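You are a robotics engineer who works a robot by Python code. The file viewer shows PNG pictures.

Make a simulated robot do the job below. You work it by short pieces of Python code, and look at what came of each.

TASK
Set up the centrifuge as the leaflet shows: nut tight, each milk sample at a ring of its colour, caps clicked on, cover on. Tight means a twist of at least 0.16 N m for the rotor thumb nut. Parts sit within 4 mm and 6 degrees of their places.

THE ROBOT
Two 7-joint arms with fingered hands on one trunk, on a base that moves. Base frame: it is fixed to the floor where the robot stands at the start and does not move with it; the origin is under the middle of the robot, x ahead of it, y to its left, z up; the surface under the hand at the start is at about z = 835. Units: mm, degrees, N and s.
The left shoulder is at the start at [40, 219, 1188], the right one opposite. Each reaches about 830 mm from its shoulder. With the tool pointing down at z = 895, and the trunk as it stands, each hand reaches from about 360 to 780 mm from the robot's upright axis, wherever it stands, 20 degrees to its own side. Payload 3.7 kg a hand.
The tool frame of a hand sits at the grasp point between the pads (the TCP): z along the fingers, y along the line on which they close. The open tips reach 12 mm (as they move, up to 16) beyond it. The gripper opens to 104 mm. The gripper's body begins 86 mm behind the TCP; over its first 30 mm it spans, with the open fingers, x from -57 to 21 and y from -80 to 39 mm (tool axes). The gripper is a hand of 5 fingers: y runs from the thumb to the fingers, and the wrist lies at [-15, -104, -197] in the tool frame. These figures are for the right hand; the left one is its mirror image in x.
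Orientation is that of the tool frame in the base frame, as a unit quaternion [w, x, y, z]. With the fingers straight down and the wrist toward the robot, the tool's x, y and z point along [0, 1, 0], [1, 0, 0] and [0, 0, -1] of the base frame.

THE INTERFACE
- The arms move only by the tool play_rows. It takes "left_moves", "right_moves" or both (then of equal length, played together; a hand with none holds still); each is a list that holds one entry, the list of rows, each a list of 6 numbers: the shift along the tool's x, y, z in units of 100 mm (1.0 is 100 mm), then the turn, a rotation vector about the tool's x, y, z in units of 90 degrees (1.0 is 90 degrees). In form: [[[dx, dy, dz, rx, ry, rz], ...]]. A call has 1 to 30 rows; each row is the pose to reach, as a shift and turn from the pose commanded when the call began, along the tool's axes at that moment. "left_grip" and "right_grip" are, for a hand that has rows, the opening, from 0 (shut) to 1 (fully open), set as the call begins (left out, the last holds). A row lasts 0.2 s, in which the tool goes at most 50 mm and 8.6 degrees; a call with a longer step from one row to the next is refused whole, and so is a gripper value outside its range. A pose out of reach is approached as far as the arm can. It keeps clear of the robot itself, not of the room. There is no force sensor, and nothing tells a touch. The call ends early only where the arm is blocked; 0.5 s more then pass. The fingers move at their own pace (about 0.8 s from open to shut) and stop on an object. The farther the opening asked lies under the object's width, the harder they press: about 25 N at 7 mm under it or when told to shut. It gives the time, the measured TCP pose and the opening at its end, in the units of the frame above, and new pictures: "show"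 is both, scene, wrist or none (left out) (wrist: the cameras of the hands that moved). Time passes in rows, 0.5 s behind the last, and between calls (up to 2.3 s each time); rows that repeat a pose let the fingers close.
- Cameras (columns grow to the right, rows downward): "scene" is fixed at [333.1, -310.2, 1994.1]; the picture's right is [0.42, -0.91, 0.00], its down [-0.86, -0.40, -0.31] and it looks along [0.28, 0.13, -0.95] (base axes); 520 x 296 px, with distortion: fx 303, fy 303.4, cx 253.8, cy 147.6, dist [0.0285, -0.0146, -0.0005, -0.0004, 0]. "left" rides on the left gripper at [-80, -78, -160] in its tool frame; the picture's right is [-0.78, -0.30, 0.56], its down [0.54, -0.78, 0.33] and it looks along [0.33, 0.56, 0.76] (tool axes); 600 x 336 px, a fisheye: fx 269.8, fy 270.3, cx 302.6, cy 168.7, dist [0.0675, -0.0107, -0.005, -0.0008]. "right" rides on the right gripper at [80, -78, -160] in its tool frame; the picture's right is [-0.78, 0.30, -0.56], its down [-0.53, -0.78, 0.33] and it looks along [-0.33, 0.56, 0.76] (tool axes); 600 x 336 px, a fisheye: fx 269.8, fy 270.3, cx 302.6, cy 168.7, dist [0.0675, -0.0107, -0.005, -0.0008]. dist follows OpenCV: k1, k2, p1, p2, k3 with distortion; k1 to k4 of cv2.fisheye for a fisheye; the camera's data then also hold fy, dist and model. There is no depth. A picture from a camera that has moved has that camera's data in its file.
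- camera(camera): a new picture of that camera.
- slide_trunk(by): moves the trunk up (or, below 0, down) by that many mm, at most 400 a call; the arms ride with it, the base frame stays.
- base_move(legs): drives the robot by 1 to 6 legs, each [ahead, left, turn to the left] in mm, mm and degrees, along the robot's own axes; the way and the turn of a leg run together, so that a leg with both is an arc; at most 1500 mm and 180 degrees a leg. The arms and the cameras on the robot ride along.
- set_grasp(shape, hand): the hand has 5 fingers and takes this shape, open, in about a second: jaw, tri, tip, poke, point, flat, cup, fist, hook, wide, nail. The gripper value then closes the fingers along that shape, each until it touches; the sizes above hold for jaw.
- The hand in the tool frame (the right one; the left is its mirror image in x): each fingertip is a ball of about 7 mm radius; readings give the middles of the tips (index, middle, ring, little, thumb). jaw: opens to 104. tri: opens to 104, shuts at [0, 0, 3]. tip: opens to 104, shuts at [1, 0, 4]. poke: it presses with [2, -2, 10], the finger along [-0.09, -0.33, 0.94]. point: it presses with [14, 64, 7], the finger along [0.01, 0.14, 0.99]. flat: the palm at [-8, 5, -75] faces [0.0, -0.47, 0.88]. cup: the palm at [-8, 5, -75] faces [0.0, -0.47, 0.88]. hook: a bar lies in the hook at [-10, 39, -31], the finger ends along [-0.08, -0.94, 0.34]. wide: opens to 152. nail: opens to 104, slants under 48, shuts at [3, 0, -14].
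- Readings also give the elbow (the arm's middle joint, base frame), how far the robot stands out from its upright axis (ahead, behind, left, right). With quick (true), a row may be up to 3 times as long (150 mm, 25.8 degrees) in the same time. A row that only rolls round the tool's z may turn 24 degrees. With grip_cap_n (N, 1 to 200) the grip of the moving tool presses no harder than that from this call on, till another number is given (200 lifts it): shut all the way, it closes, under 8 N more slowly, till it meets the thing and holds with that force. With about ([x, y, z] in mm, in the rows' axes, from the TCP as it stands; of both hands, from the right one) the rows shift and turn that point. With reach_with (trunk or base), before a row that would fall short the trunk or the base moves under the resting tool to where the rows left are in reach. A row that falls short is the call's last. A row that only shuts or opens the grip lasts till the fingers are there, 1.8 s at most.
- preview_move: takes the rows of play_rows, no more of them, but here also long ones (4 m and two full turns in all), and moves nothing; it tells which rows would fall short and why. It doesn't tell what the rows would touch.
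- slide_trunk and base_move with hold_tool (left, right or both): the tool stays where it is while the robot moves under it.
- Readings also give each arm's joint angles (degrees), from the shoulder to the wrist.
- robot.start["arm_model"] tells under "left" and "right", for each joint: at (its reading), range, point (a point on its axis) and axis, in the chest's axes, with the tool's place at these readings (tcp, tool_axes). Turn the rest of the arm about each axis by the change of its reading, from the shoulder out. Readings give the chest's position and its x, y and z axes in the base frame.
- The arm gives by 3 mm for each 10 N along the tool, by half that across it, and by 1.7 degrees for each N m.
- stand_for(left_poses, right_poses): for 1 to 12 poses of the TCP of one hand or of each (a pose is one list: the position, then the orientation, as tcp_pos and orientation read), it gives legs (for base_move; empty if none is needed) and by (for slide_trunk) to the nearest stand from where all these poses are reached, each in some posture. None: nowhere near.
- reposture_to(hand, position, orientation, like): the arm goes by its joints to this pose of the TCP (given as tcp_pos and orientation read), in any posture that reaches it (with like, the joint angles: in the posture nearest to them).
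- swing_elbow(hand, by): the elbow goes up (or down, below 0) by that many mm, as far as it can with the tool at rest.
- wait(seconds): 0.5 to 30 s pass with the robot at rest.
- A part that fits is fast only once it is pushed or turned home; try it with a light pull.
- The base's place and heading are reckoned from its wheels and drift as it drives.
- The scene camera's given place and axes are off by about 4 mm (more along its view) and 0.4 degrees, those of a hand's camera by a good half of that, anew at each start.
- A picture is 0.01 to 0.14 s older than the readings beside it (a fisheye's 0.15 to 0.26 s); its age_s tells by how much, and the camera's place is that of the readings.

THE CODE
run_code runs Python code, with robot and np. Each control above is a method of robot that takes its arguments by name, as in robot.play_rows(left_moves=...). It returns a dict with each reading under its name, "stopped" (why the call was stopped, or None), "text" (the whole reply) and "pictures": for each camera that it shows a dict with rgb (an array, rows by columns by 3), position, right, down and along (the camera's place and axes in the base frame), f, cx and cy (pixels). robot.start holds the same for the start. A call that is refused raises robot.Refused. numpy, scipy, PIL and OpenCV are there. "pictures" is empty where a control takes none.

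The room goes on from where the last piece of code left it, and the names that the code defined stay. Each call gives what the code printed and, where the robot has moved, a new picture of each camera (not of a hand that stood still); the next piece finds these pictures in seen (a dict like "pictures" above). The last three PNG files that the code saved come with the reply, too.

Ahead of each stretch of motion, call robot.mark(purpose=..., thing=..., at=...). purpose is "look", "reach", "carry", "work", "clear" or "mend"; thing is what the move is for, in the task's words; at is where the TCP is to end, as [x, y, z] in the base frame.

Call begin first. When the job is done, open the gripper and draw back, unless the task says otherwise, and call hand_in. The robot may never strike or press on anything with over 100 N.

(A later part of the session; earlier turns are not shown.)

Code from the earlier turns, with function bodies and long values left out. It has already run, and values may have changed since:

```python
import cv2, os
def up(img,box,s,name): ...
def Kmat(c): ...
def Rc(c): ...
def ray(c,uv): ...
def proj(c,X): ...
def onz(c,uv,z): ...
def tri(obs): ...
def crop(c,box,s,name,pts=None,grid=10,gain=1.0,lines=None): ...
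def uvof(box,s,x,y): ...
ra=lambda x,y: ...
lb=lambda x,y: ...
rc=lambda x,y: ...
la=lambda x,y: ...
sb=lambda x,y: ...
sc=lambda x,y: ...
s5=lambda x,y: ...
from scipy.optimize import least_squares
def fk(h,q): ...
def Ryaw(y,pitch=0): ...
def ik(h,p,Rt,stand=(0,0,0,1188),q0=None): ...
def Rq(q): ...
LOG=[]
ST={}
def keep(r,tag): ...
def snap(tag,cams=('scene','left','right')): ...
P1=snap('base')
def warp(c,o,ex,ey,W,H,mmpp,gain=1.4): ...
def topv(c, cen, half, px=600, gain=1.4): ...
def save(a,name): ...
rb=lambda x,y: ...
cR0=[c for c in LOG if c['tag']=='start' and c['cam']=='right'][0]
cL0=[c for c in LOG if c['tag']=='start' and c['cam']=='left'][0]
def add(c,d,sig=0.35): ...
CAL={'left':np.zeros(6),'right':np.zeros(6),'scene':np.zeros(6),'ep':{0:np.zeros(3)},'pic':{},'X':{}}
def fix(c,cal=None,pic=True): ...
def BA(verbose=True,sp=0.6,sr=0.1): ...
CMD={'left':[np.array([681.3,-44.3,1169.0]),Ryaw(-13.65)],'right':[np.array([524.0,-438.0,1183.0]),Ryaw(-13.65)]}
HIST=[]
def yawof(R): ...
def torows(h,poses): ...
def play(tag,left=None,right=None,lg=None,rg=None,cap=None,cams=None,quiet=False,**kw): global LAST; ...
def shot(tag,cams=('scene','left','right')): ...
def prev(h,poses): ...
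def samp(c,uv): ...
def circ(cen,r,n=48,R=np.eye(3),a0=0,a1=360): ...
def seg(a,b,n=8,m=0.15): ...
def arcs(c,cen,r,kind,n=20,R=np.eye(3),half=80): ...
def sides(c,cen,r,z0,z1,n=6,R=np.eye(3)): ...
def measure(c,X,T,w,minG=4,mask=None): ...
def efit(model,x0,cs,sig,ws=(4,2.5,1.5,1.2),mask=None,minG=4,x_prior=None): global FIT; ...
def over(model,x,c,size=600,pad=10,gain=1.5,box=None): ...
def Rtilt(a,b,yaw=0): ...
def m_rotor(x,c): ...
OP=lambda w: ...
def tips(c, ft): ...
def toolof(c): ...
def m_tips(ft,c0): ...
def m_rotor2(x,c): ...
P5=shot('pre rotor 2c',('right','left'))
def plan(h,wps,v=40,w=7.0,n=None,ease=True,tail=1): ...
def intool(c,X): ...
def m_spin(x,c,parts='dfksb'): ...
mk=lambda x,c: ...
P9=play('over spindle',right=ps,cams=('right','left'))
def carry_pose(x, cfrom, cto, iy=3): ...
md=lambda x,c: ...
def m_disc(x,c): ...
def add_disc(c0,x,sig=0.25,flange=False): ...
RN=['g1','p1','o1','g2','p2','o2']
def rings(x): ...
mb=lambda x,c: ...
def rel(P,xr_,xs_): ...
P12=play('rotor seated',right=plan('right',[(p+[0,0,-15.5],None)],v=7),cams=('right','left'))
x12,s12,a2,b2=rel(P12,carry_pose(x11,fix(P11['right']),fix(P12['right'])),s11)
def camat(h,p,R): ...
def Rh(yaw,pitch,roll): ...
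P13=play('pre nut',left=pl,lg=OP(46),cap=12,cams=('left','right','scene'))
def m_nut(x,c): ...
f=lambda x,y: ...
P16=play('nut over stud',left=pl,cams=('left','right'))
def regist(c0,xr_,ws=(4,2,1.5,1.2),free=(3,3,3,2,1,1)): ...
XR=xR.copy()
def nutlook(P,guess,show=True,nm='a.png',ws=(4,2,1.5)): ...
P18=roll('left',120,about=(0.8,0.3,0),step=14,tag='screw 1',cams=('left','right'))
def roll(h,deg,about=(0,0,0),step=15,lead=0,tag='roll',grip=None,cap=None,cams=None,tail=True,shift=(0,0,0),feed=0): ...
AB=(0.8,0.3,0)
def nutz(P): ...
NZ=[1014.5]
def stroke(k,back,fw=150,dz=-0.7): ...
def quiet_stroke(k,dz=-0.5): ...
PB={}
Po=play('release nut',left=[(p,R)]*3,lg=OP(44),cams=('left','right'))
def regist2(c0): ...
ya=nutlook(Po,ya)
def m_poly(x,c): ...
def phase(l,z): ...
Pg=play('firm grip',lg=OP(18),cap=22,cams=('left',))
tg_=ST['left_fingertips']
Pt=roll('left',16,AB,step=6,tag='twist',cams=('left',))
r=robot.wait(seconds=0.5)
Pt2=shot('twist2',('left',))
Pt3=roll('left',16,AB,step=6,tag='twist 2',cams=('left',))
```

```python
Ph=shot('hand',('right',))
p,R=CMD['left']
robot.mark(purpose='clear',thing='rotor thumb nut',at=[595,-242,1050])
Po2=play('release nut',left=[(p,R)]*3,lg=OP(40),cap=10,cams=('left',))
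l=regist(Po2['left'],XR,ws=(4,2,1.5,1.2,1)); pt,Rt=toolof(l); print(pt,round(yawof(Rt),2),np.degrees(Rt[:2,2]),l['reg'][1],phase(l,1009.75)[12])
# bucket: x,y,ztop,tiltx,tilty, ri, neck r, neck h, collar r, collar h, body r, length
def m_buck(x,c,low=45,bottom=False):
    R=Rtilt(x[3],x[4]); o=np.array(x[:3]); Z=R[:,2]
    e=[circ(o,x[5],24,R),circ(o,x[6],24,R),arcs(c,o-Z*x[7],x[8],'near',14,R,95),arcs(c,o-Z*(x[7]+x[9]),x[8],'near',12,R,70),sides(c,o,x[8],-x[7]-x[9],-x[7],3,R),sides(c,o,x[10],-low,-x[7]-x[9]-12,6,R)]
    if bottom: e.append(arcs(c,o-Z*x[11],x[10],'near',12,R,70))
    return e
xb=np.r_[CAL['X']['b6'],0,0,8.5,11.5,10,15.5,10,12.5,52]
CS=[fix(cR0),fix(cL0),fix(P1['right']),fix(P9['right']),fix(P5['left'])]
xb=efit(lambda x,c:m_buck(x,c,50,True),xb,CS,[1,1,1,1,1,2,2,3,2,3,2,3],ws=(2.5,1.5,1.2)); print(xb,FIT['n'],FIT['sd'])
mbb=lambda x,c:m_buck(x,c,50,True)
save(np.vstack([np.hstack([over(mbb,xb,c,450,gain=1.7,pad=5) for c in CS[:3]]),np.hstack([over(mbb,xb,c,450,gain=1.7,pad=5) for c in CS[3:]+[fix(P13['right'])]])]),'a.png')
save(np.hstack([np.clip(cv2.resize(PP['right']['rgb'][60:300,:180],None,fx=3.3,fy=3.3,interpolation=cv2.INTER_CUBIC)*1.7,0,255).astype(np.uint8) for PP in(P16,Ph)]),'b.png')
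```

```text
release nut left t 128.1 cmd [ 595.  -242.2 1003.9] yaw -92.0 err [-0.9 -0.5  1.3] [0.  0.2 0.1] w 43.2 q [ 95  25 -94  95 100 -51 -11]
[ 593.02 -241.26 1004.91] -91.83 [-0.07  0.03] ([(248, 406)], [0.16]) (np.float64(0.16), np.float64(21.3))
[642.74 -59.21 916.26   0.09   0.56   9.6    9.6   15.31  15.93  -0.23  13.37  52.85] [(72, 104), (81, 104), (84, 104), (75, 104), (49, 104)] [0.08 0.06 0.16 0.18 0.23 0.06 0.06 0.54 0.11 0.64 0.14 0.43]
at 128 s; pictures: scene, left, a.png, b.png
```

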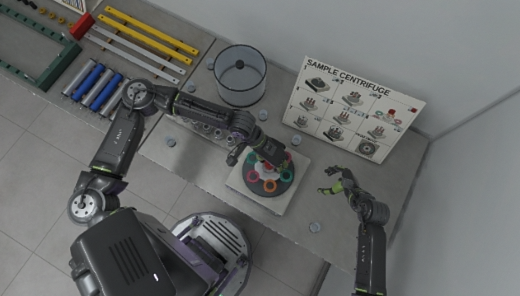

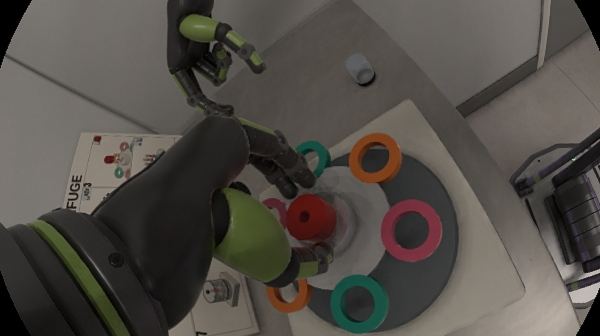

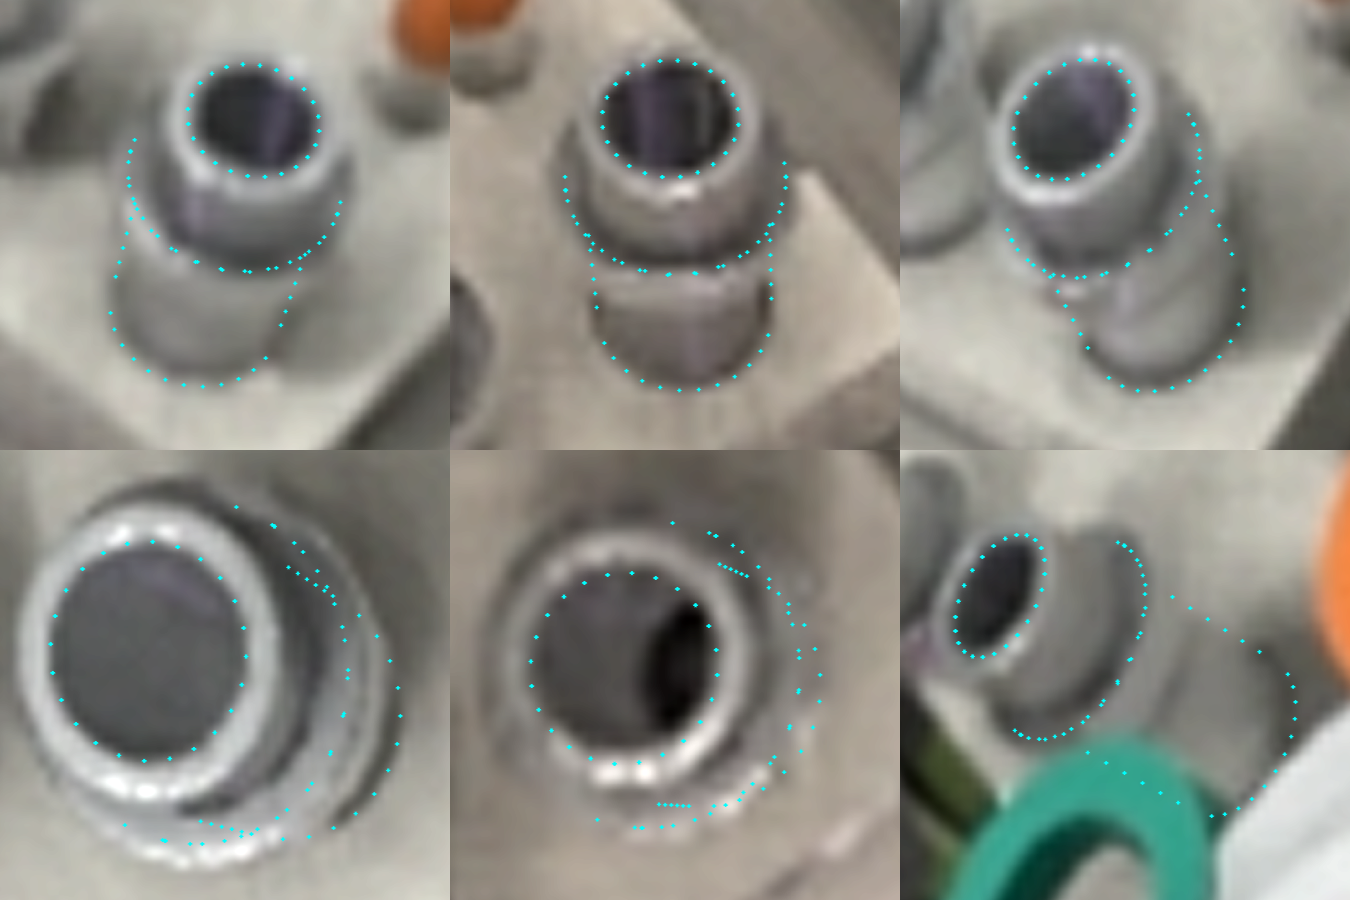

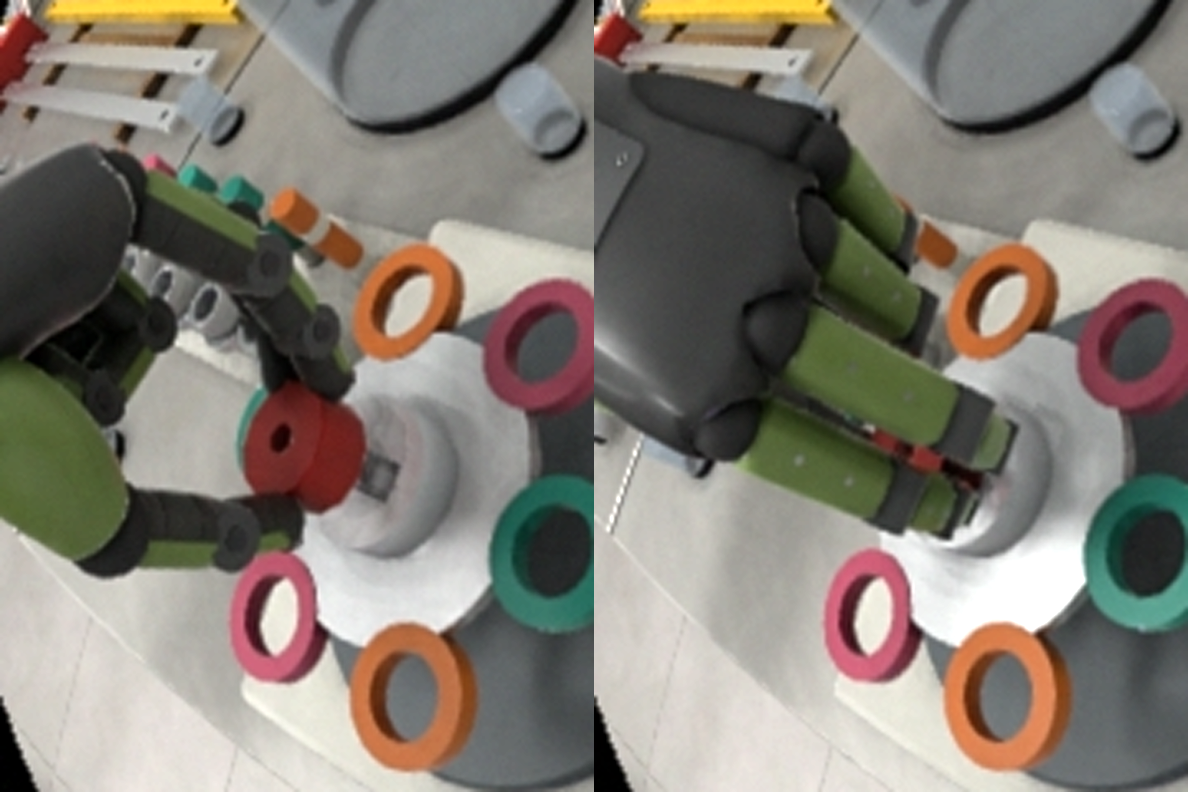

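```python
r_=regist(P16['right'],XR); pt,Rt=toolof(regist(P16['left'],XR))
def ontool(uv,xx):
    d=Rt.T@ray(r_,uv); o=Rt.T@(r_['position']-pt); return o+d*(xx-o[0])/d[0]
f=lambda x,y:np.array([x/3.3-.5,60+y/3.3-.5])
for n,p,xx in[('idx tip',(330,375),-9),('DIP',(322,332),-16),('PIP',(270,265),-17),('MCP',(130,190),-12),('ring PIP',(158,322),18),('ring DIP',(105,402),18),('thumb IP',(235,540),-8),('thumb back',(235,572),0),('thumb MCP low',(120,570),-3)]: print(n,ontool(f(*p),xx).round())
xb=np.r_[CAL['X']['b6'],0,0,9.5,12.9,15,17.7,4,12.9,52]
def m_buck(x,c,low=45,bottom=False):
    R=Rtilt(x[3],x[4]); o=np.array(x[:3]); Z=R[:,2]
    e=[circ(o,x[5],24,R),arcs(c,o,x[6],'far',16,R,90),arcs(c,o-Z*(x[7]+x[9]),x[8],'near',12,R,85),sides(c,o,x[8],-x[7]-x[9],-x[7],2,R),sides(c,o,x[10],-low,-x[7]-x[9]-14,6,R)]
    if bottom: e.append(arcs(c,o-Z*x[11],x[10],'near',12,R,70))
    return e
CS=[fix(cR0),fix(cL0),fix(P1['right']),fix(P9['right']),fix(P5['left'])]
xb=efit(mbb,xb,CS,[1,1,1,1,1,1,1,1,1,1,1,3],ws=(1.5,1.2,1)); print(xb,FIT['n'],FIT['sd'])
save(np.vstack([np.hstack([over(mbb,xb,c,400,gain=1.7,pad=5) for c in CS[:3]]),np.hstack([over(mbb,xb,c,400,gain=1.7,pad=5) for c in CS[3:]+[fix(P13['right'])]])]),'a.png')
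for n in ['b%d'%i for i in range(1,7)]+['s%d'%i for i in range(1,7)]: print(n,CAL['X'][n])
print(np.array(rings(XR)))
```

```text
idx tip [-9. 21.  3.]
DIP [-16.  28. -10.]
PIP [-17.  35. -34.]
MCP [-12.  32. -77.]
ring PIP [ 18.  20. -40.]
ring DIP [ 18.  -5. -49.]
thumb IP [ -8. -30. -18.]
thumb back [  0. -37. -10.]
thumb MCP low [ -3. -45. -48.]
[642.73 -59.15 916.26   0.14   0.62   9.6   12.83  14.01  17.76   3.1   13.54  52.51] [(59, 80), (63, 80), (69, 80), (66, 80), (42, 80)] [0.08 0.08 0.2  0.19 0.23 0.06 0.08 4.09 0.12 4.04 0.13 0.44]
b1 [660.81 200.17 916.38]
b2 [657.69 149.39 914.6 ]
b3 [653.28  96.31 917.13]
b4 [650.23  44.53 916.75]
b5 [646.42  -7.38 917.04]
b6 [642.63 -59.2  916.8 ]
s1 [716.48 195.83 933.95]
s2 [712.45 144.03 935.31]
s3 [709.32  92.42 934.35]
s4 [705.95  40.56 934.52]
s5 [702.81 -10.85 934.08]
s6 [698.96 -62.84 934.77]
[[ 589.64 -308.37  972.81]
 [ 648.82 -278.8   972.81]
 [ 652.8  -212.78  972.81]
 [ 597.61 -176.32  972.81]
 [ 538.44 -205.88  972.81]
 [ 534.46 -271.91  972.81]]
at 128 s; pictures: a.png
```

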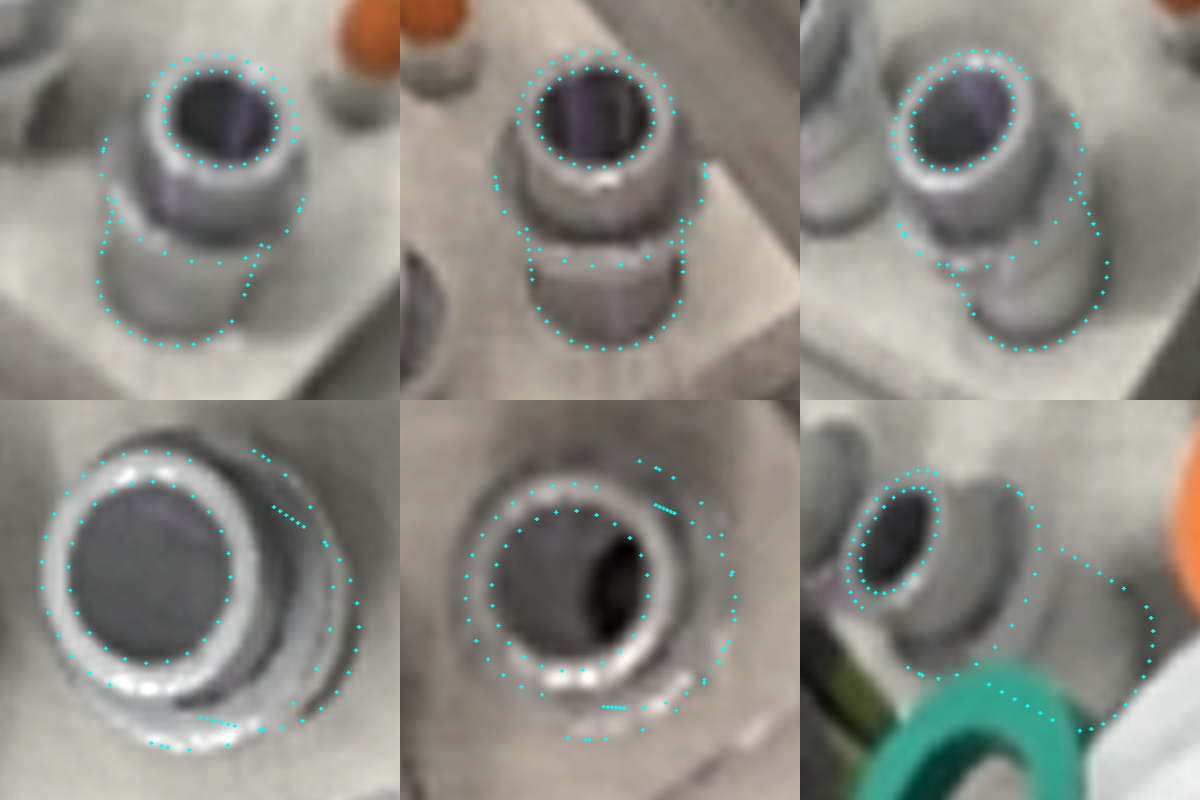

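```python
ERR={'left':np.array([-1.8,0.4,0.9]),'right':np.array([-2.1,1.2,1.0])}
def grasp_cmd(h,top,yaw,off):
    return np.array(top,float)-Ryaw(yaw)@np.array(off,float)-ERR[h]
xb[7]=16;xb[9]=4;xb[10]=12.8;xb[6]=12.8;xb[5]=9.55
BT={i:np.r_[CAL['X']['b6'][:2]+(6-i)*np.array([3.66,51.85]),916.6] for i in range(1,7)}; print(BT)
YB=-49
g=grasp_cmd('left',BT[6],YB,(0.7,1.0,-4)); p,R=CMD['left']
robot.mark(purpose='reach',thing='bucket',at=g.round(1).tolist())
pl=plan('left',[(p+[0,0,32],-88),((630,-125,1020),-62),(g+[0,-1,42],YB),(g,YB)],v=40)
Q=play('at b6',left=pl,lg=OP(35),cams=('left',))
def m_rim(x,c): return m_buck(x,c)[:2]
def look_b(Q,top,show=True):
    c=fix(Q['left'],pic=False); x=xb.copy(); x[:3]=top; x[3:5]=0
    y=efit(m_rim,x,[c],[3,3,0]+[0]*9,ws=(5,3,1.5,1.2),minG=6); t=intool(Q['left'],y[:3]); print(y[:3],FIT['n'],'in tool',t)
    if show: save(over(m_buck,y,c,700,gain=2,pad=35),'a.png')
    return y,t
y,t=look_b(Q,BT[6])
```

```text
{1: array([660.93, 200.05, 916.6 ]), 2: array([657.27, 148.2 , 916.6 ]), 3: array([653.61,  96.35, 916.6 ]), 4: array([649.95,  44.5 , 916.6 ]), 5: array([646.29,  -7.35, 916.6 ]), 6: array([642.63, -59.2 , 916.6 ])}
at b6 left t 130.7 cmd [643.2 -59.3 911.7] yaw -49.0 err [-1.5  1.8  0.9] [ 0.2  0.2 -0. ] w 37.5 q [  91   54 -108  116   59  -44   41]
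[643.89 -60.16 916.6 ] [(32, 40)] in tool [ 0.5   2.89 -3.18]
at 131 s; pictures: scene, left, a.png
```

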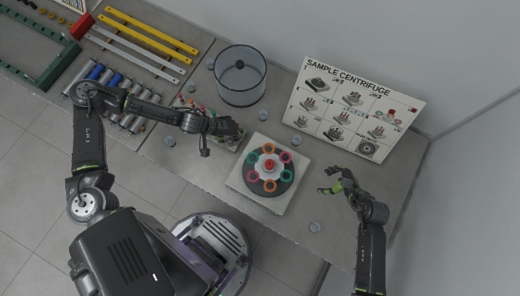

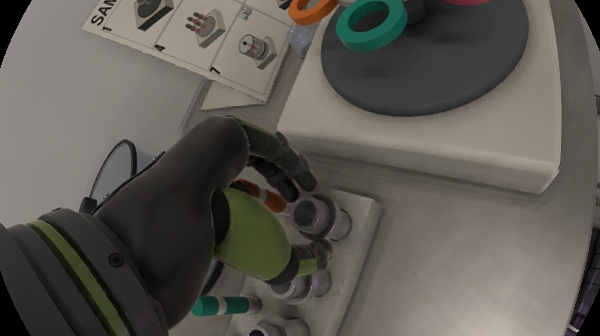

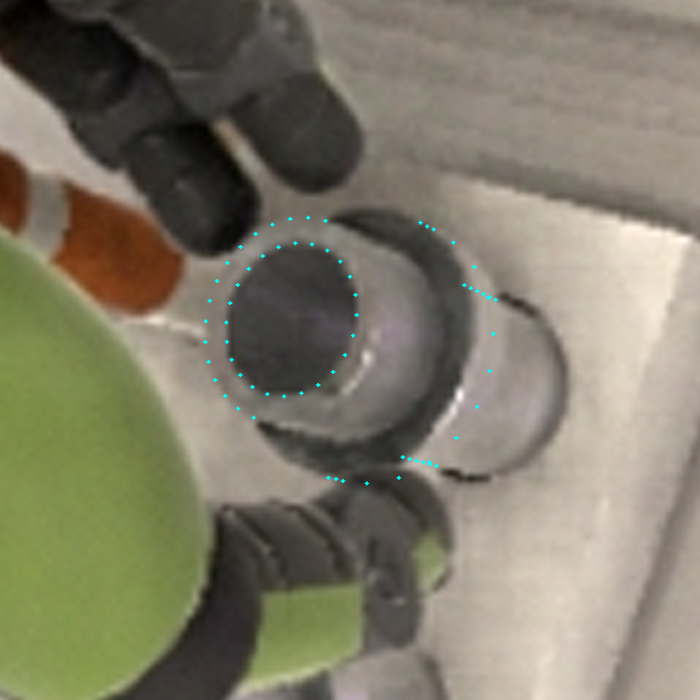

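```python
RG={n:p for n,p in zip(RN,rings(XR))}
def grip_at(h,d_tool,w,cap,n=4,tag='grip',cams=None):
    p,R=CMD[h]; q=p+R@np.array(d_tool,float)
    return play(tag,**{h:[(q,R)]*n,h[0]+'g':OP(w)},cap=cap,cams=cams)
hv=grasp_cmd('left',RG['g1']+[0,0,88],YB,(0.7,1.0,-4))
robot.mark(purpose='carry',thing='bucket',at=(hv-[0,0,68]).round(1).tolist())
grip_at('left',(-0.2,1.7,0.5),14,12)
p,R=CMD['left']; print(ST['left_fingertips'])
pl=plan('left',[(p+[0,0,30],None)],v=14,ease=False,n=3); sv=CMD['left']; CMD['left']=list(pl[-1])
pl2=plan('left',[(p+[-3,-15,130],None),((615,-170,1100),None),((594,-280,1097),None),(hv,None)],v=42); CMD['left']=sv
Q=play('hover g1',left=pl+pl2,cams=('left','right'))
l=regist(Q['left'],XR); r_=regist(Q['right'],XR); print(l['reg'],r_['reg']); pt,Rt=toolof(l); print(pt,ST['left_fingertips'])
x=xb.copy(); x[:3]=pt+Rt@[0.7,1,-3.5]; x[3:5]=0; x[11]=70
mb2=lambda x,c:m_buck(x,c,x[11]-4,True)
save(np.hstack([over(mb2,x,l,700,gain=2,pad=25),over(mb2,x,r_,700,gain=1.7,pad=25)]),'a.png')
```

```text
grip left t 132.0 cmd [644.2 -60.7 911.2] yaw -49.0 err [-1.9  1.5  2.2] [ 0.1  0.  -0. ] w 21.8 q [  91   54 -108  116   59  -44   41]
[[-9.4, 15.7, 3.6], [8.5, 17.0, 2.9], [25.1, -6.9, -57.6], [36.1, -8.1, -65.1], [-0.9, -15.9, 2.4]]
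hover g1 left t 135.6 cmd [ 590.3 -308.5 1055.9] yaw -49.0 err [-0.6 -0.3  1.8] [ 0.2  0.2 -0. ] w 20.2 q [ 108   10 -100   96   76  -59   58]
(array([ 1.93,  1.9 , -0.5 , -0.09, -0.1 ,  0.2 ]), ([(165, 406)], [0.16])) (array([ 0.53, -2.19, -0.92, -0.12, -0.07,  0.06]), ([(226, 406)], [0.11]))
[ 587.84 -308.12 1056.88] [[-9.4, 15.7, 3.6], [9.5, 15.5, 3.2], [25.0, -4.4, -65.6], [36.9, -4.9, -71.4], [0.2, -17.1, 2.9]]
at 136 s; pictures: scene, left, a.png
```

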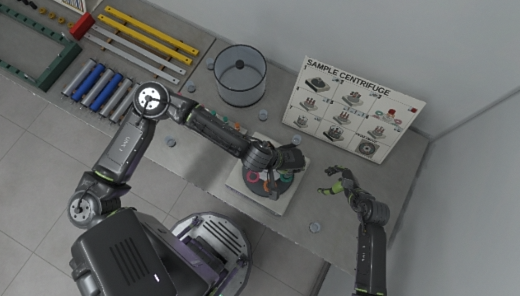

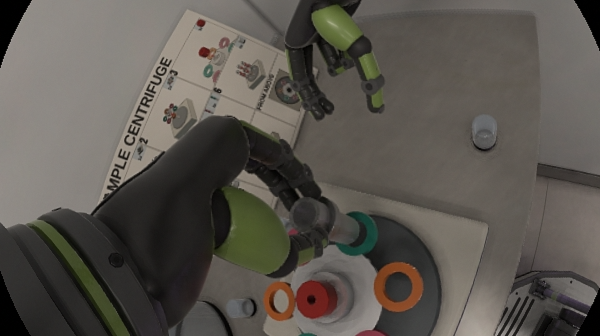

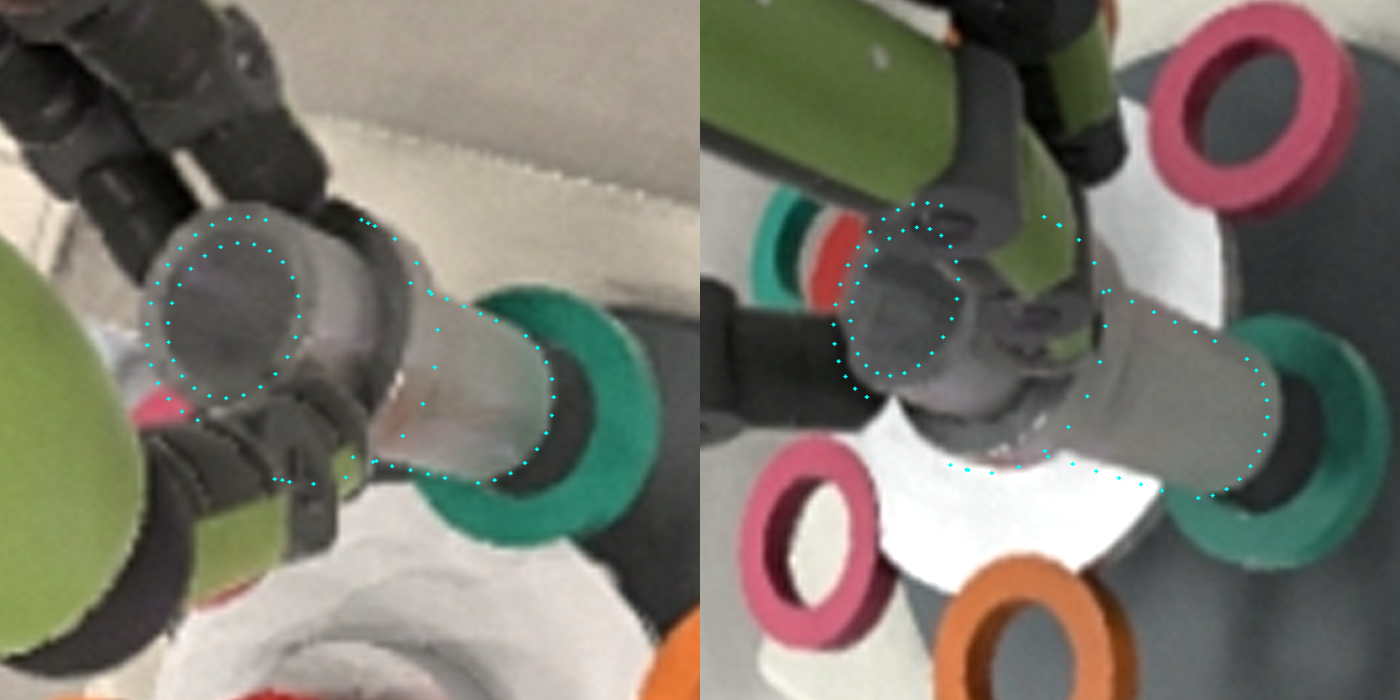

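```python
# disc geometry in the rotor's frame
VS=[regist(PP[k],XR) for PP,k in((P13,'right'),(P16,'left'),(P18,'left'),(PB[9],'left'),(Po2,'left'),(P12,'right'))]
XS=efit(m_disc,s12,VS,[2,2,3,0,2,0,0,0,0,0,0,0,0,0,0,3],ws=(3,2,1.5,1.2),minG=10); print(XS,FIT['n'],FIT['med'])
FILLED=set()
def m_world(x,c):
    R=Rtilt(x[3],x[4],x[5]); o=XR[:3]; e=[]
    for n in RN:
        e.append(circ(RG[n],XR[8],40))
        if n not in FILLED: e.append(circ(RG[n],XR[7],24))
    e+=m_disc(XS,c)
    e.append(circ([593.4,-242,1009.75],4.3,10))
    return [((X-o)@R.T+o+x[:3],T@R.T) for X,T in e]
def reg(c0,ws=(5,3,1.5,1.2)):
    c=fix(c0,pic=False); y=efit(m_world,np.zeros(6),[c],[1.5,1.5,1.5,.25,.25,.25],ws=ws,minG=8); n=FIT['n'],FIT['med']
    D=Rtilt(y[3],y[4],y[5]).T; Rn=D@Rc(c); o=dict(c)
    o.update(position=XR[:3]+D@(c['position']-XR[:3]-y[:3]),right=Rn[:,0],down=Rn[:,1],along=Rn[:,2]); o['reg']=(np.round(y,2),n)
    return o
l=reg(Q['left']); r_=reg(Q['right']); print(l['reg'],r_['reg'],l['position'],r_['position'])
def m_bk(x,c):
    R=Rtilt(x[3],x[4]); o=np.array(x[:3]); Z=R[:,2]
    return [circ(o,x[5],20,R),arcs(c,o,x[6],'far',14,R,90),sides(c,o,x[8],-x[7]-x[9],-x[7],2,R),sides(c,o,x[10],-x[11]+8,-x[7]-x[9]-12,10,R),arcs(c,o-Z*x[11],x[12],'near',14,R,60)]
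x=np.r_[x,12.]; x[11]=73
y=efit(m_bk,x,[l,r_],[2,2,2,2,2,0,0,0,0,0,.5,4,1],ws=(3,2,1.5,1.2),minG=5); print(y,FIT['n'],FIT['sd'])
bot=lambda y:y[:3]-Rtilt(y[3],y[4])[:,2]*y[11]
print('bottom-ring',bot(y)-RG['g1'],'top-ring',y[:3]-RG['g1'])
save(np.hstack([over(m_bk,y,l,700,gain=2,pad=15),over(m_bk,y,r_,700,gain=1.7,pad=15)]),'a.png')
```

```text
[ 593.33 -241.97  963.13  -93.8    96.57  -56.87   30.23   14.      6.     20.      3.8    35.    120.13  119.43  -65.78    2.3 ] [(65, 110), (60, 110), (74, 110), (71, 110), (71, 110), (53, 110)] [0.23, 0.2, 0.18, 0.15, 0.17, 0.12]
(array([ 2.01,  1.95, -0.6 ,  0.  ,  0.21, -0.07]), ([(213, 504)], [0.17])) (array([ 0.53, -2.31, -0.84, -0.08,  0.11, -0.09]), ([(295, 504)], [0.13])) [ 476.36 -302.64 1217.27] [ 584.08 -457.46 1194.46]
[ 590.1  -310.01 1061.03    1.     -0.42    9.55   12.8    16.     17.76    4.     12.9    73.26   12.93] [(56, 72), (48, 72)] [0.1  0.1  0.12 0.13 0.12 0.   0.   0.   0.   0.   0.06 0.55 0.23]
bottom-ring [ 0.99 -0.36 14.98] top-ring [ 0.46 -1.64 88.22]
at 136 s; pictures: a.png
```

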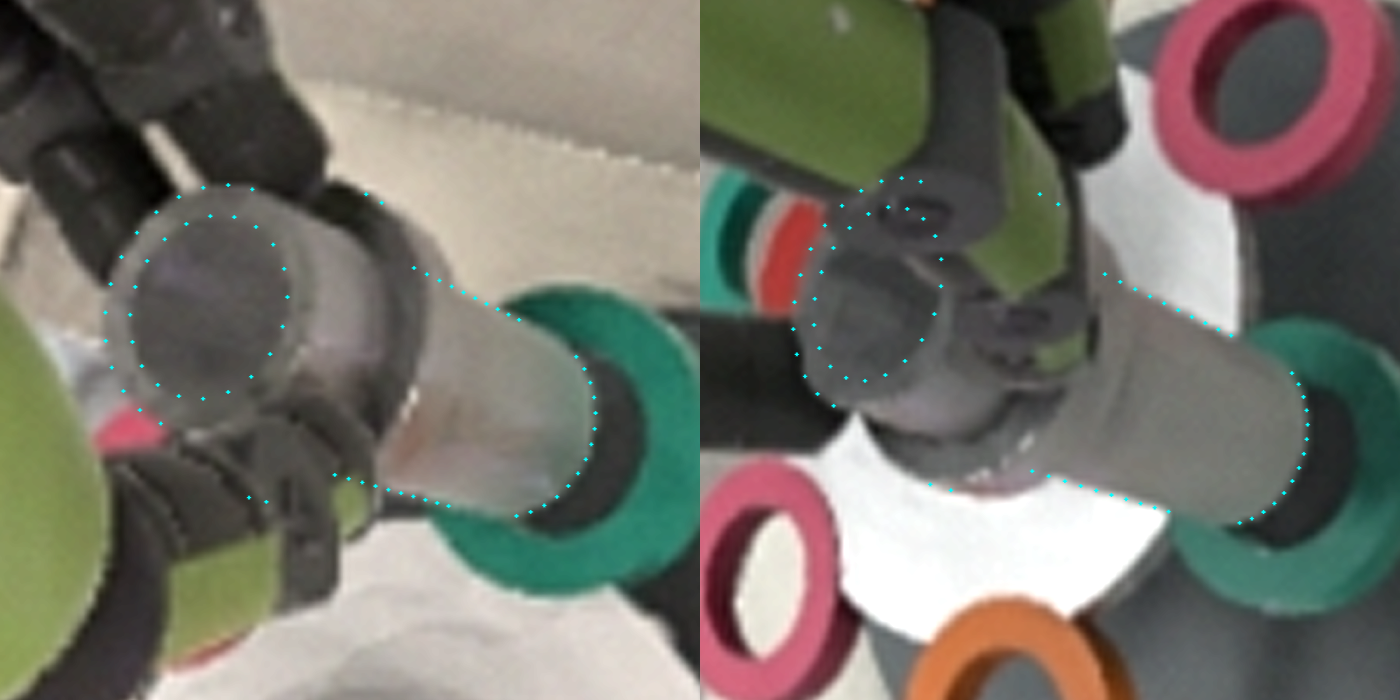

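```python
XB=y.copy(); XB[12]=12.9
def fit_held(Q,model,guess,sig,show='a.png',ws=(4,2,1.5,1.2),minG=5,cams=('left','right'),pad=15,size=560):
    cs=[reg(Q[k]) for k in cams]; g=np.array(guess,float); xp=g.copy()
    y=efit(model,g,cs,sig,ws=ws,minG=minG); n=FIT['n']
    if show: save(np.hstack([over(model,y,c,size,gain=1.9,pad=pad) for c in cs]),show)
    print('  fit',y[:5],n,'reg',[c['reg'][1][0] for c in cs]); return y,cs
def align(h,y,target,dz):
    p,R=CMD[h]; D=Rtilt(y[3],y[4]).T
    return p+np.r_[np.array(target)[:2]-y[:2],dz]+(D-np.eye(3))@(p-y[:3]+ERR[h]),D@R
q,R2=align('left',y,RG['g1'],0)
Q=play('enter g1',left=plan('left',[(q+[0,0,-8],R2),(q+[0,0,-21],R2)],v=8),cams=('left','right'))
g=XB.copy(); g[:3]=RG['g1']+[0,0,67]; g[3:5]=0
m_bk_in=lambda x,c:m_bk(x,c)[:3]+[sides(c,x[:3],x[10],-(x[2]-XR[2])+3,-x[7]-x[9]-12,8,Rtilt(x[3],x[4]))]
y,cs=fit_held(Q,m_bk_in,g,[2,2,2,2,2]+[0]*8); print('bottom-ring',bot(y)-RG['g1'],'top-ring',y[:3]-RG['g1'])
```

```text
enter g1 left t 137.0 cmd [ 589.8 -306.9 1034.9] yaw -49.0 err [-1.2  0.4 -0.4] [ 0.2  0.1 -0. ] w 20.2 q [ 106   11 -101   97   73  -58   60]
  fit [ 589.12 -308.14 1040.2     0.08   -0.15] [(41, 54), (33, 54)] reg [[(180, 504)], [(269, 504)]]
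bottom-ring [-0.34  0.33 -5.86] top-ring [-0.53  0.23 67.4 ]
at 137 s; pictures: scene, left, a.png
```

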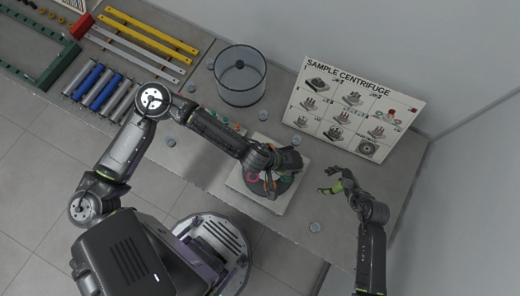

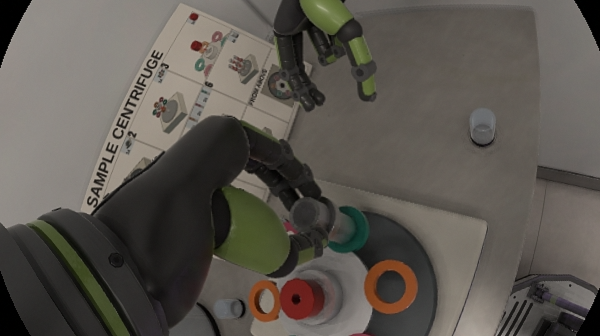

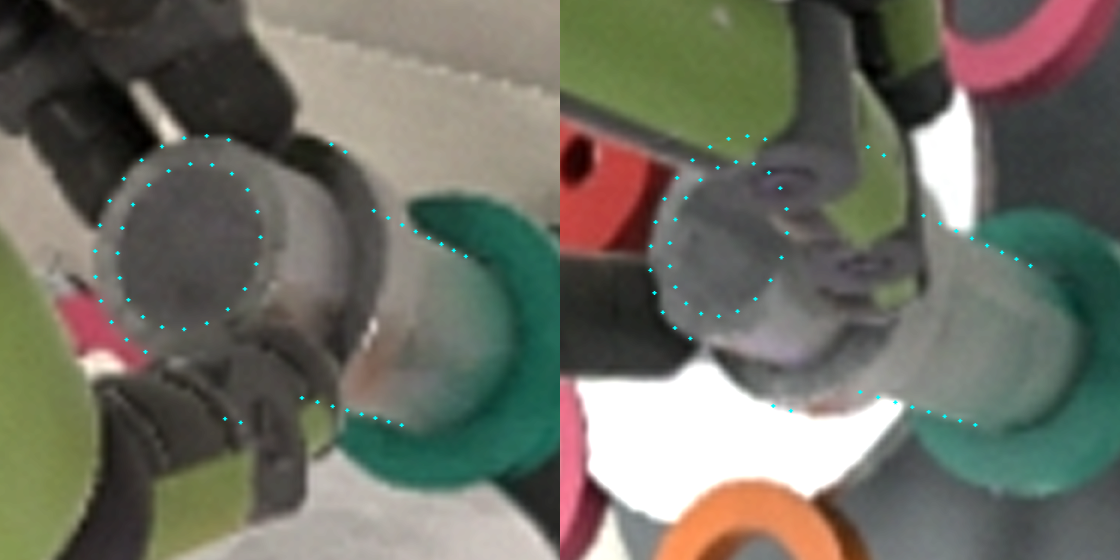

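```python
p,R=CMD['left']
Q=play('seat g1',left=plan('left',[(p+[0.4,-0.2,-49],None)],v=16),cams=('left','right'))
FILLED.add('g1')
g=XB.copy(); g[:3]=RG['g1']+[0,0,19]; g[3:5]=0
m_bk_top=lambda x,c:m_bk(x,c)[:2]+[arcs(c,x[:3]-np.array([0,0,x[7]+x[9]]),x[8],'near',16,half=85)]
y,cs=fit_held(Q,m_bk_top,g,[2,2,2,0,0,0,0,2]+[0]*5,pad=25); print('top-ring',y[:3]-RG['g1'],y[7], toolof(cs[0])[0])
```

```text
seat g1 left t 138.5 cmd [ 590.2 -307.1  985.9] yaw -49.0 err [-1.9  0.1  3.9] [ 0.  -0.1 -0. ] w 20.9 q [ 101   10 -104   98   66  -55   65]
  fit [ 589.46 -307.7   995.58    0.      0.  ] [(40, 50), (15, 50)] reg [[(160, 480)], [(206, 480)]]
top-ring [-0.18  0.67 22.77] 19.17379016514827 [ 587.23 -305.96  989.58]
at 139 s; pictures: scene, left, a.png
```

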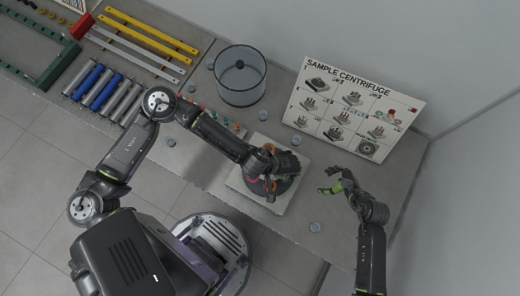

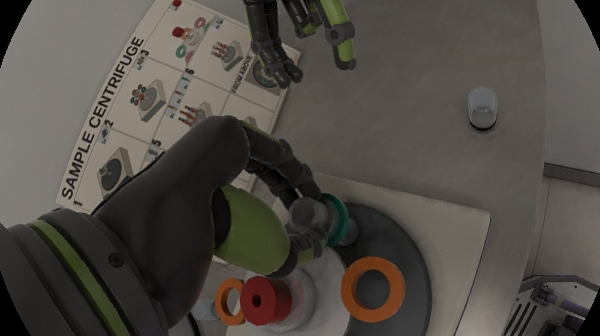

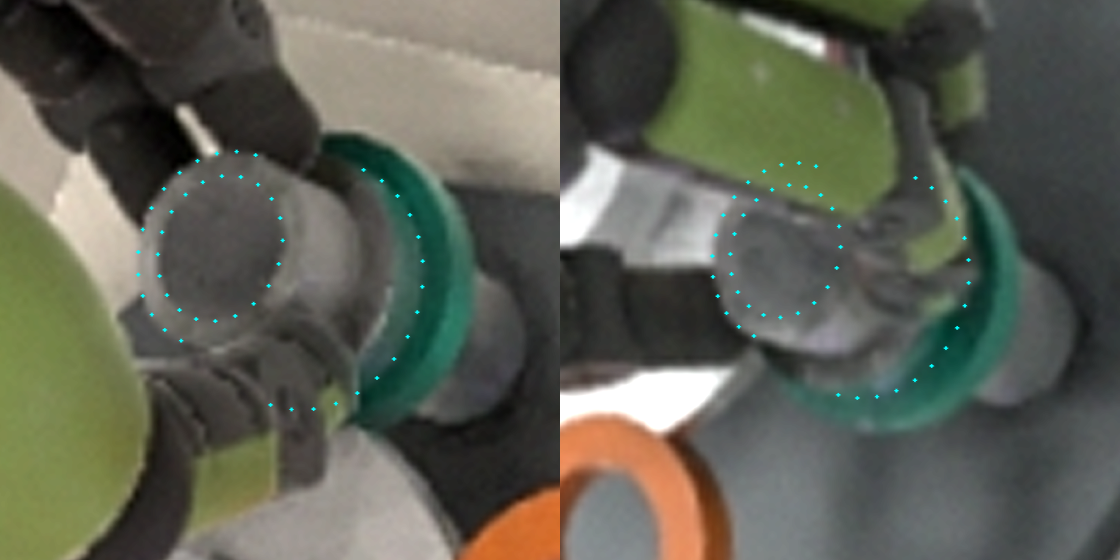

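```python
XB[7]=17;XB[9]=6; xb[7]=17; xb[9]=6
def chain(h,segs):
    sv=CMD[h]; out=[]
    for wps,kw in segs:
        ps=plan(h,wps,**kw); out+=ps; CMD[h]=list(ps[-1])
    CMD[h]=sv; return out
BIAS=np.array([1.0,-1.3,-0.5])
def fetch_bucket(i):
    g=grasp_cmd('left',BT[i],YB,(0.7,1.0,-4))+BIAS; p,R=CMD['left']
    robot.mark(purpose='reach',thing='bucket',at=g.round(1).tolist())
    up=p+[0,0,38]; mid=np.array([0.5*(p[0]+g[0]),min(max(p[1]+60,-120),g[1]-50),1022])
    pl=[(p,R)]+plan('left',[(up,YB),(mid,YB),(g+[0,-1,42],YB),(g,YB)],v=42)
    Q=play('at b%d'%i,left=pl,lg=OP(34),cams=('left',))
    y,t=look_b(Q,BT[i],show=False); return Q,y,t
def carry_bucket(t,ring):
    d=np.r_[t[0]-0.7,t[1]-1.2,np.clip(t[2]+4,-1,1)]; assert np.abs(d).max()<4
    hv=grasp_cmd('left',RG[ring]+[0,0,82],YB,(0.7,1.0,-4))+[-0.3,0.8,0]
    robot.mark(purpose='carry',thing='bucket',at=(hv-[0,0,60]).round(1).tolist())
    grip_at('left',d,14,12); p,R=CMD['left']
    zt=1098 if ring in('o2','p1','g1') else 1080
    a=p+[0,0,125]; a[:2]+=(hv-p)[:2]*0.08; b=hv+[0,0,0]; b[2]=zt; u=(p-hv)[:2]; u/=np.linalg.norm(u); b[:2]+=u*28
    m=(a+b)/2; m[2]=zt
    wps=[(a,None)]+([(m,None)] if np.linalg.norm((a-b)[:2])>90 else [])+[(b,None),(hv,None)]
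    Q=play('hover '+ring,left=chain('left',[([(p+[0,0,30],None)],dict(v=14,ease=False,n=3)),(wps,dict(v=42))]),cams=('left','right'))
    pt,Rt=toolof(reg(Q['left'])); g=XB.copy(); g[:3]=pt+Rt@[0.5,2,-4.5]; g[3:5]=0
    y,cs=fit_held(Q,m_bk,g,[2,2,2,2,2]+[0]*8); print('  bottom-ring',bot(y)-RG[ring],'top-ring',y[:3]-RG[ring])
    return y
def put_bucket(y,ring):
    q,R2=align('left',y,RG[ring],0); h=bot(y)[2]-XR[2]
    Q=play('enter '+ring,left=plan('left',[(q+[0,0,-h+4],R2),(q+[0,0,-h-6],R2)],v=7),cams=('left','right'))
    g=XB.copy(); g[:3]=RG[ring]+[0,0,67.3]; g[3:5]=0
    y2,cs=fit_held(Q,m_bk_in,g,[2,2,2,2,2]+[0]*8,show=None); b=bot(y2)-RG[ring]; t=y2[:3]-RG[ring]; print('  bottom-ring',b,'top-ring',t)
    if b[2]>-4 or np.abs(t[:2]).max()>2.2 or HIST[-1][3][2]>3.5:
        save(np.hstack([over(m_bk_in,y2,c,560,gain=1.9,pad=25) for c in cs]),'b.png'); print('CHECK'); return False
    p,R=CMD['left']
    Q=play('seat '+ring,left=plan('left',[(p+np.r_[-t[:2]*0.7,22-t[2]],None)],v=18),cams=('left','right')); FILLED.add(ring)
    g[:3]=RG[ring]+[0,0,23]; y3,cs=fit_held(Q,m_bk_top,g,[2,2,2]+[0]*10,show=None); print('  top-ring',y3[:3]-RG[ring])
    return y3[2]-XR[2]<25
Q,y,t=fetch_bucket(5)
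y=carry_bucket(t,'p1')
```

```text
at b5 left t 142.6 cmd [647.9  -8.8 911.2] yaw -49.0 err [-1.3 -0.2  2. ] [-0.1  0.5 -0.1] w 34.6 q [  96   62 -114  117   65  -38   32]
[647.14  -7.54 916.6 ] [(29, 40)] in tool [ 1.35  0.04 -3.62]
grip left t 143.9 cmd [647.6  -7.5 910.8] yaw -49.0 err [-2.2 -1.2  0.7] [-0.2  0.4 -0.1] w 20.4 q [  98   62 -116  117   65  -38   32]
hover p1 left t 147.8 cmd [ 649.1 -278.1 1049.9] yaw -49.0 err [-0.4 -0.3  1.9] [-0.1  0.5 -0. ] w 16.8 q [ 110   15 -105   90   83  -52   47]
  fit [ 648.44 -279.24 1055.84    2.14    0.03] [(34, 72), (41, 72)] reg [[(277, 480)], [(313, 480)]]
  bottom-ring [-0.42  2.29  9.83] top-ring [-0.37 -0.44 83.03]
at 148 s; pictures: scene, left, a.png
```

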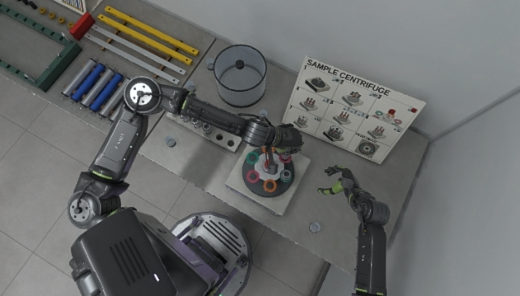

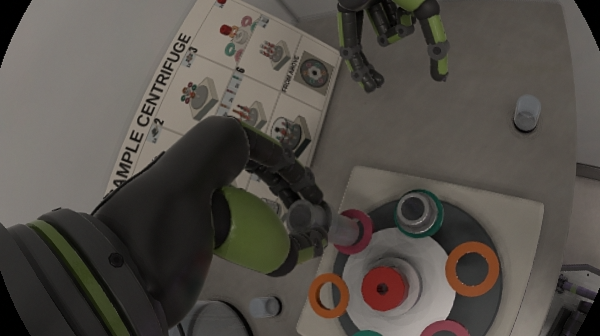

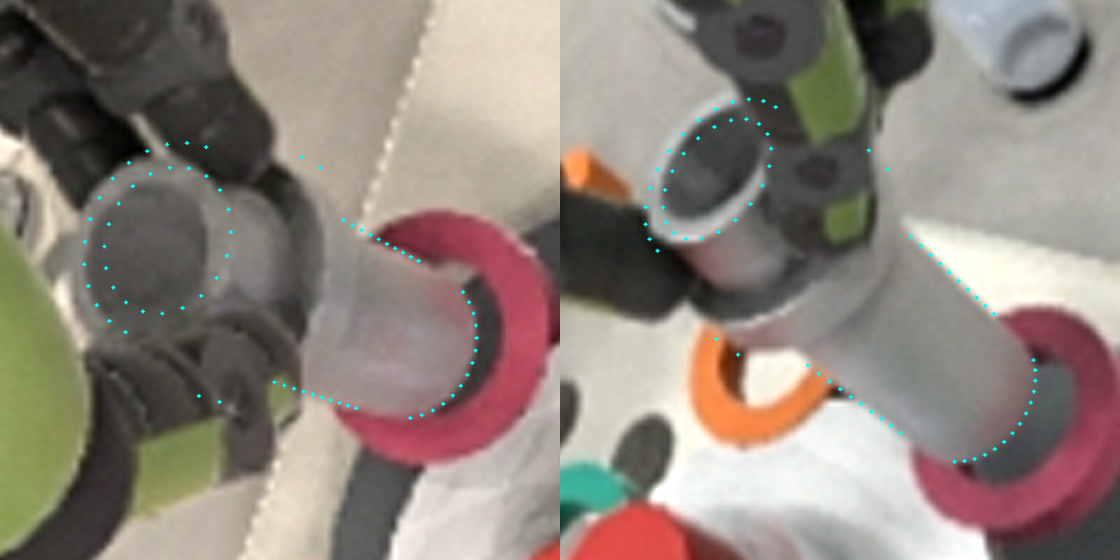

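```python
print(ST['left_fingertips'])
def score(model,x,cs,minG=5):
    s=0
    for c in cs:
        e=model(x,c); X=np.vstack([a for a,b in e]);T=np.vstack([b for a,b in e]); uv,nn,w=measure(c,X,T,1.2,minG)
        d=((proj(c,X)-uv)*nn).sum(1); s+=(w*np.exp(-.5*(d/.45)**2)).sum()
    return s
def fit_held(Q,model,guess,sig,show='a.png',ws=(3,2,1.5,1.2),minG=5,cams=('left','right'),pad=15,size=560,N=14,spread=2.0,cs=None):
    cs=cs or [reg(Q[k]) for k in cams]; g=np.array(guess,float); sig=np.array(sig,float); rng=np.random.default_rng(1); best=None
    for k in range(N):
        g1=g.copy()
        if k: g1[:5]+=rng.normal(size=5)*np.array([1,1,1,.8,.8])*spread*(sig[:5]>0)
        y=efit(model,g1,cs,sig*1.5,ws=ws,minG=minG,x_prior=g); s=score(model,y,cs,minG)
        if best is None or s>best[0]: best=(s,y,FIT['n'])
    s,y,n=best
    if show: save(np.hstack([over(model,y,c,size,gain=1.9,pad=pad) for c in cs]),show)
    print('  fit',y[:5],n,round(s,1),'reg',[c['reg'][1][0] for c in cs if 'reg' in c]); return y,cs
Qh={k:[c for c in LOG if c['tag']=='hover p1' and c['cam']==k][-1] for k in('left','right')}
y,cs=fit_held(Qh,m_bk,y,[2,2,2,2,2]+[0]*8,size=700); print('  bottom-ring',bot(y)-RG['p1'],'top-ring',y[:3]-RG['p1']); pt,Rt=toolof(cs[0]); print(Rt.T@(y[:3]-pt))
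```

```text
[[-9.0, 13.3, 4.6], [9.0, 17.0, 3.6], [25.7, -3.8, -65.1], [36.4, -6.1, -71.4], [-0.5, -17.4, 3.9]]
  fit [ 650.93 -276.9  1055.94    0.11    2.38] [(49, 72), (56, 72)] 91.9 reg [[(277, 480)], [(313, 480)]]
  bottom-ring [-0.94  2.04  9.94] top-ring [ 2.11  1.9  83.13]
[ 3.62  2.55 -5.04]
at 148 s; pictures: a.png
```

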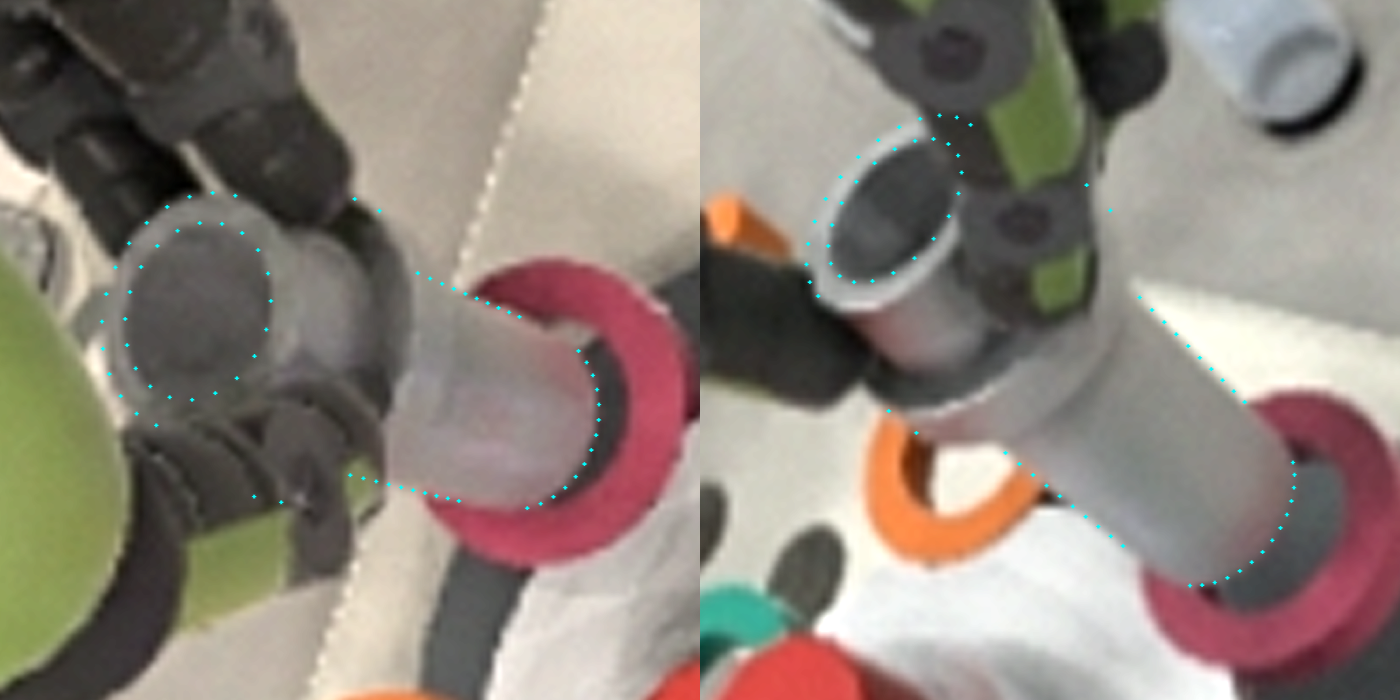

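```python
ok=put_bucket(y,'p1')
if ok:
    BIAS=np.array([0.7,-0.4,-0.5])
    Q,y,t=fetch_bucket(4)
    y=carry_bucket(t,'o2'); print(ST['left_fingertips'])
```

```text
enter p1 left t 149.5 cmd [ 647.2 -280.  1033.8] yaw -49.0 err [ 0.4 -0.3  0.6] [ 0.1  0.2 -0.1] w 17.2 q [ 109   14 -107   93   77  -51   52]
  fit [ 649.14 -278.67 1039.18   -0.27   -0.51] [(41, 54), (38, 54)] 67.7 reg [[(244, 480)], [(291, 480)]]
  bottom-ring [ 0.99 -0.22 -6.88] top-ring [ 0.33  0.13 66.37]
seat p1 left t 151.1 cmd [ 647.  -280.1  989.5] yaw -49.0 err [-0.6 -0.3  0.5] [ 0.   0.  -0.1] w 17.1 q [ 105   13 -110   93   69  -48   57]
  fit [ 647.96 -278.28  996.27    0.      0.  ] [(37, 50), (35, 50)] 59.2 reg [[(197, 456)], [(284, 456)]]
  top-ring [-0.86  0.52 23.46]
at b4 left t 155.1 cmd [651.3  44.  911.2] yaw -49.0 err [-3.4  0.5  1.1] [-0.   0.1 -0. ] w 34.2 q [ 101   69 -120  116   73  -35   19]
[651.54  44.14 916.6 ] [(36, 40)] in tool [ 1.47  1.87 -3.56]
grip left t 156.4 cmd [652.3  44.  910.8] yaw -49.0 err [-1.5  0.8  2. ] [ 0.   0.3 -0. ] w 20.9 q [ 101   69 -120  116   73  -35   18]
hover o2 left t 160.3 cmd [ 534.8 -271.2 1049.9] yaw -49.0 err [-0.1 -0.1  0.7] [ 0.1  0.1 -0. ] w 19.4 q [ 118   13 -107  112   76  -54   73]
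  fit [ 532.27 -273.19 1057.4     1.22    0.88] [(53, 72), (45, 72)] 85.0 reg [[(239, 456)], [(252, 456)]]
  bottom-ring [-3.31  0.28 11.36] top-ring [-2.19 -1.28 84.59]
[[-9.6, 16.8, 4.5], [8.7, 14.2, 4.0], [24.7, -4.3, -66.2], [36.3, -5.3, -71.0], [0.3, -17.9, 3.0]]
at 160 s; pictures: scene, left, a.png
```

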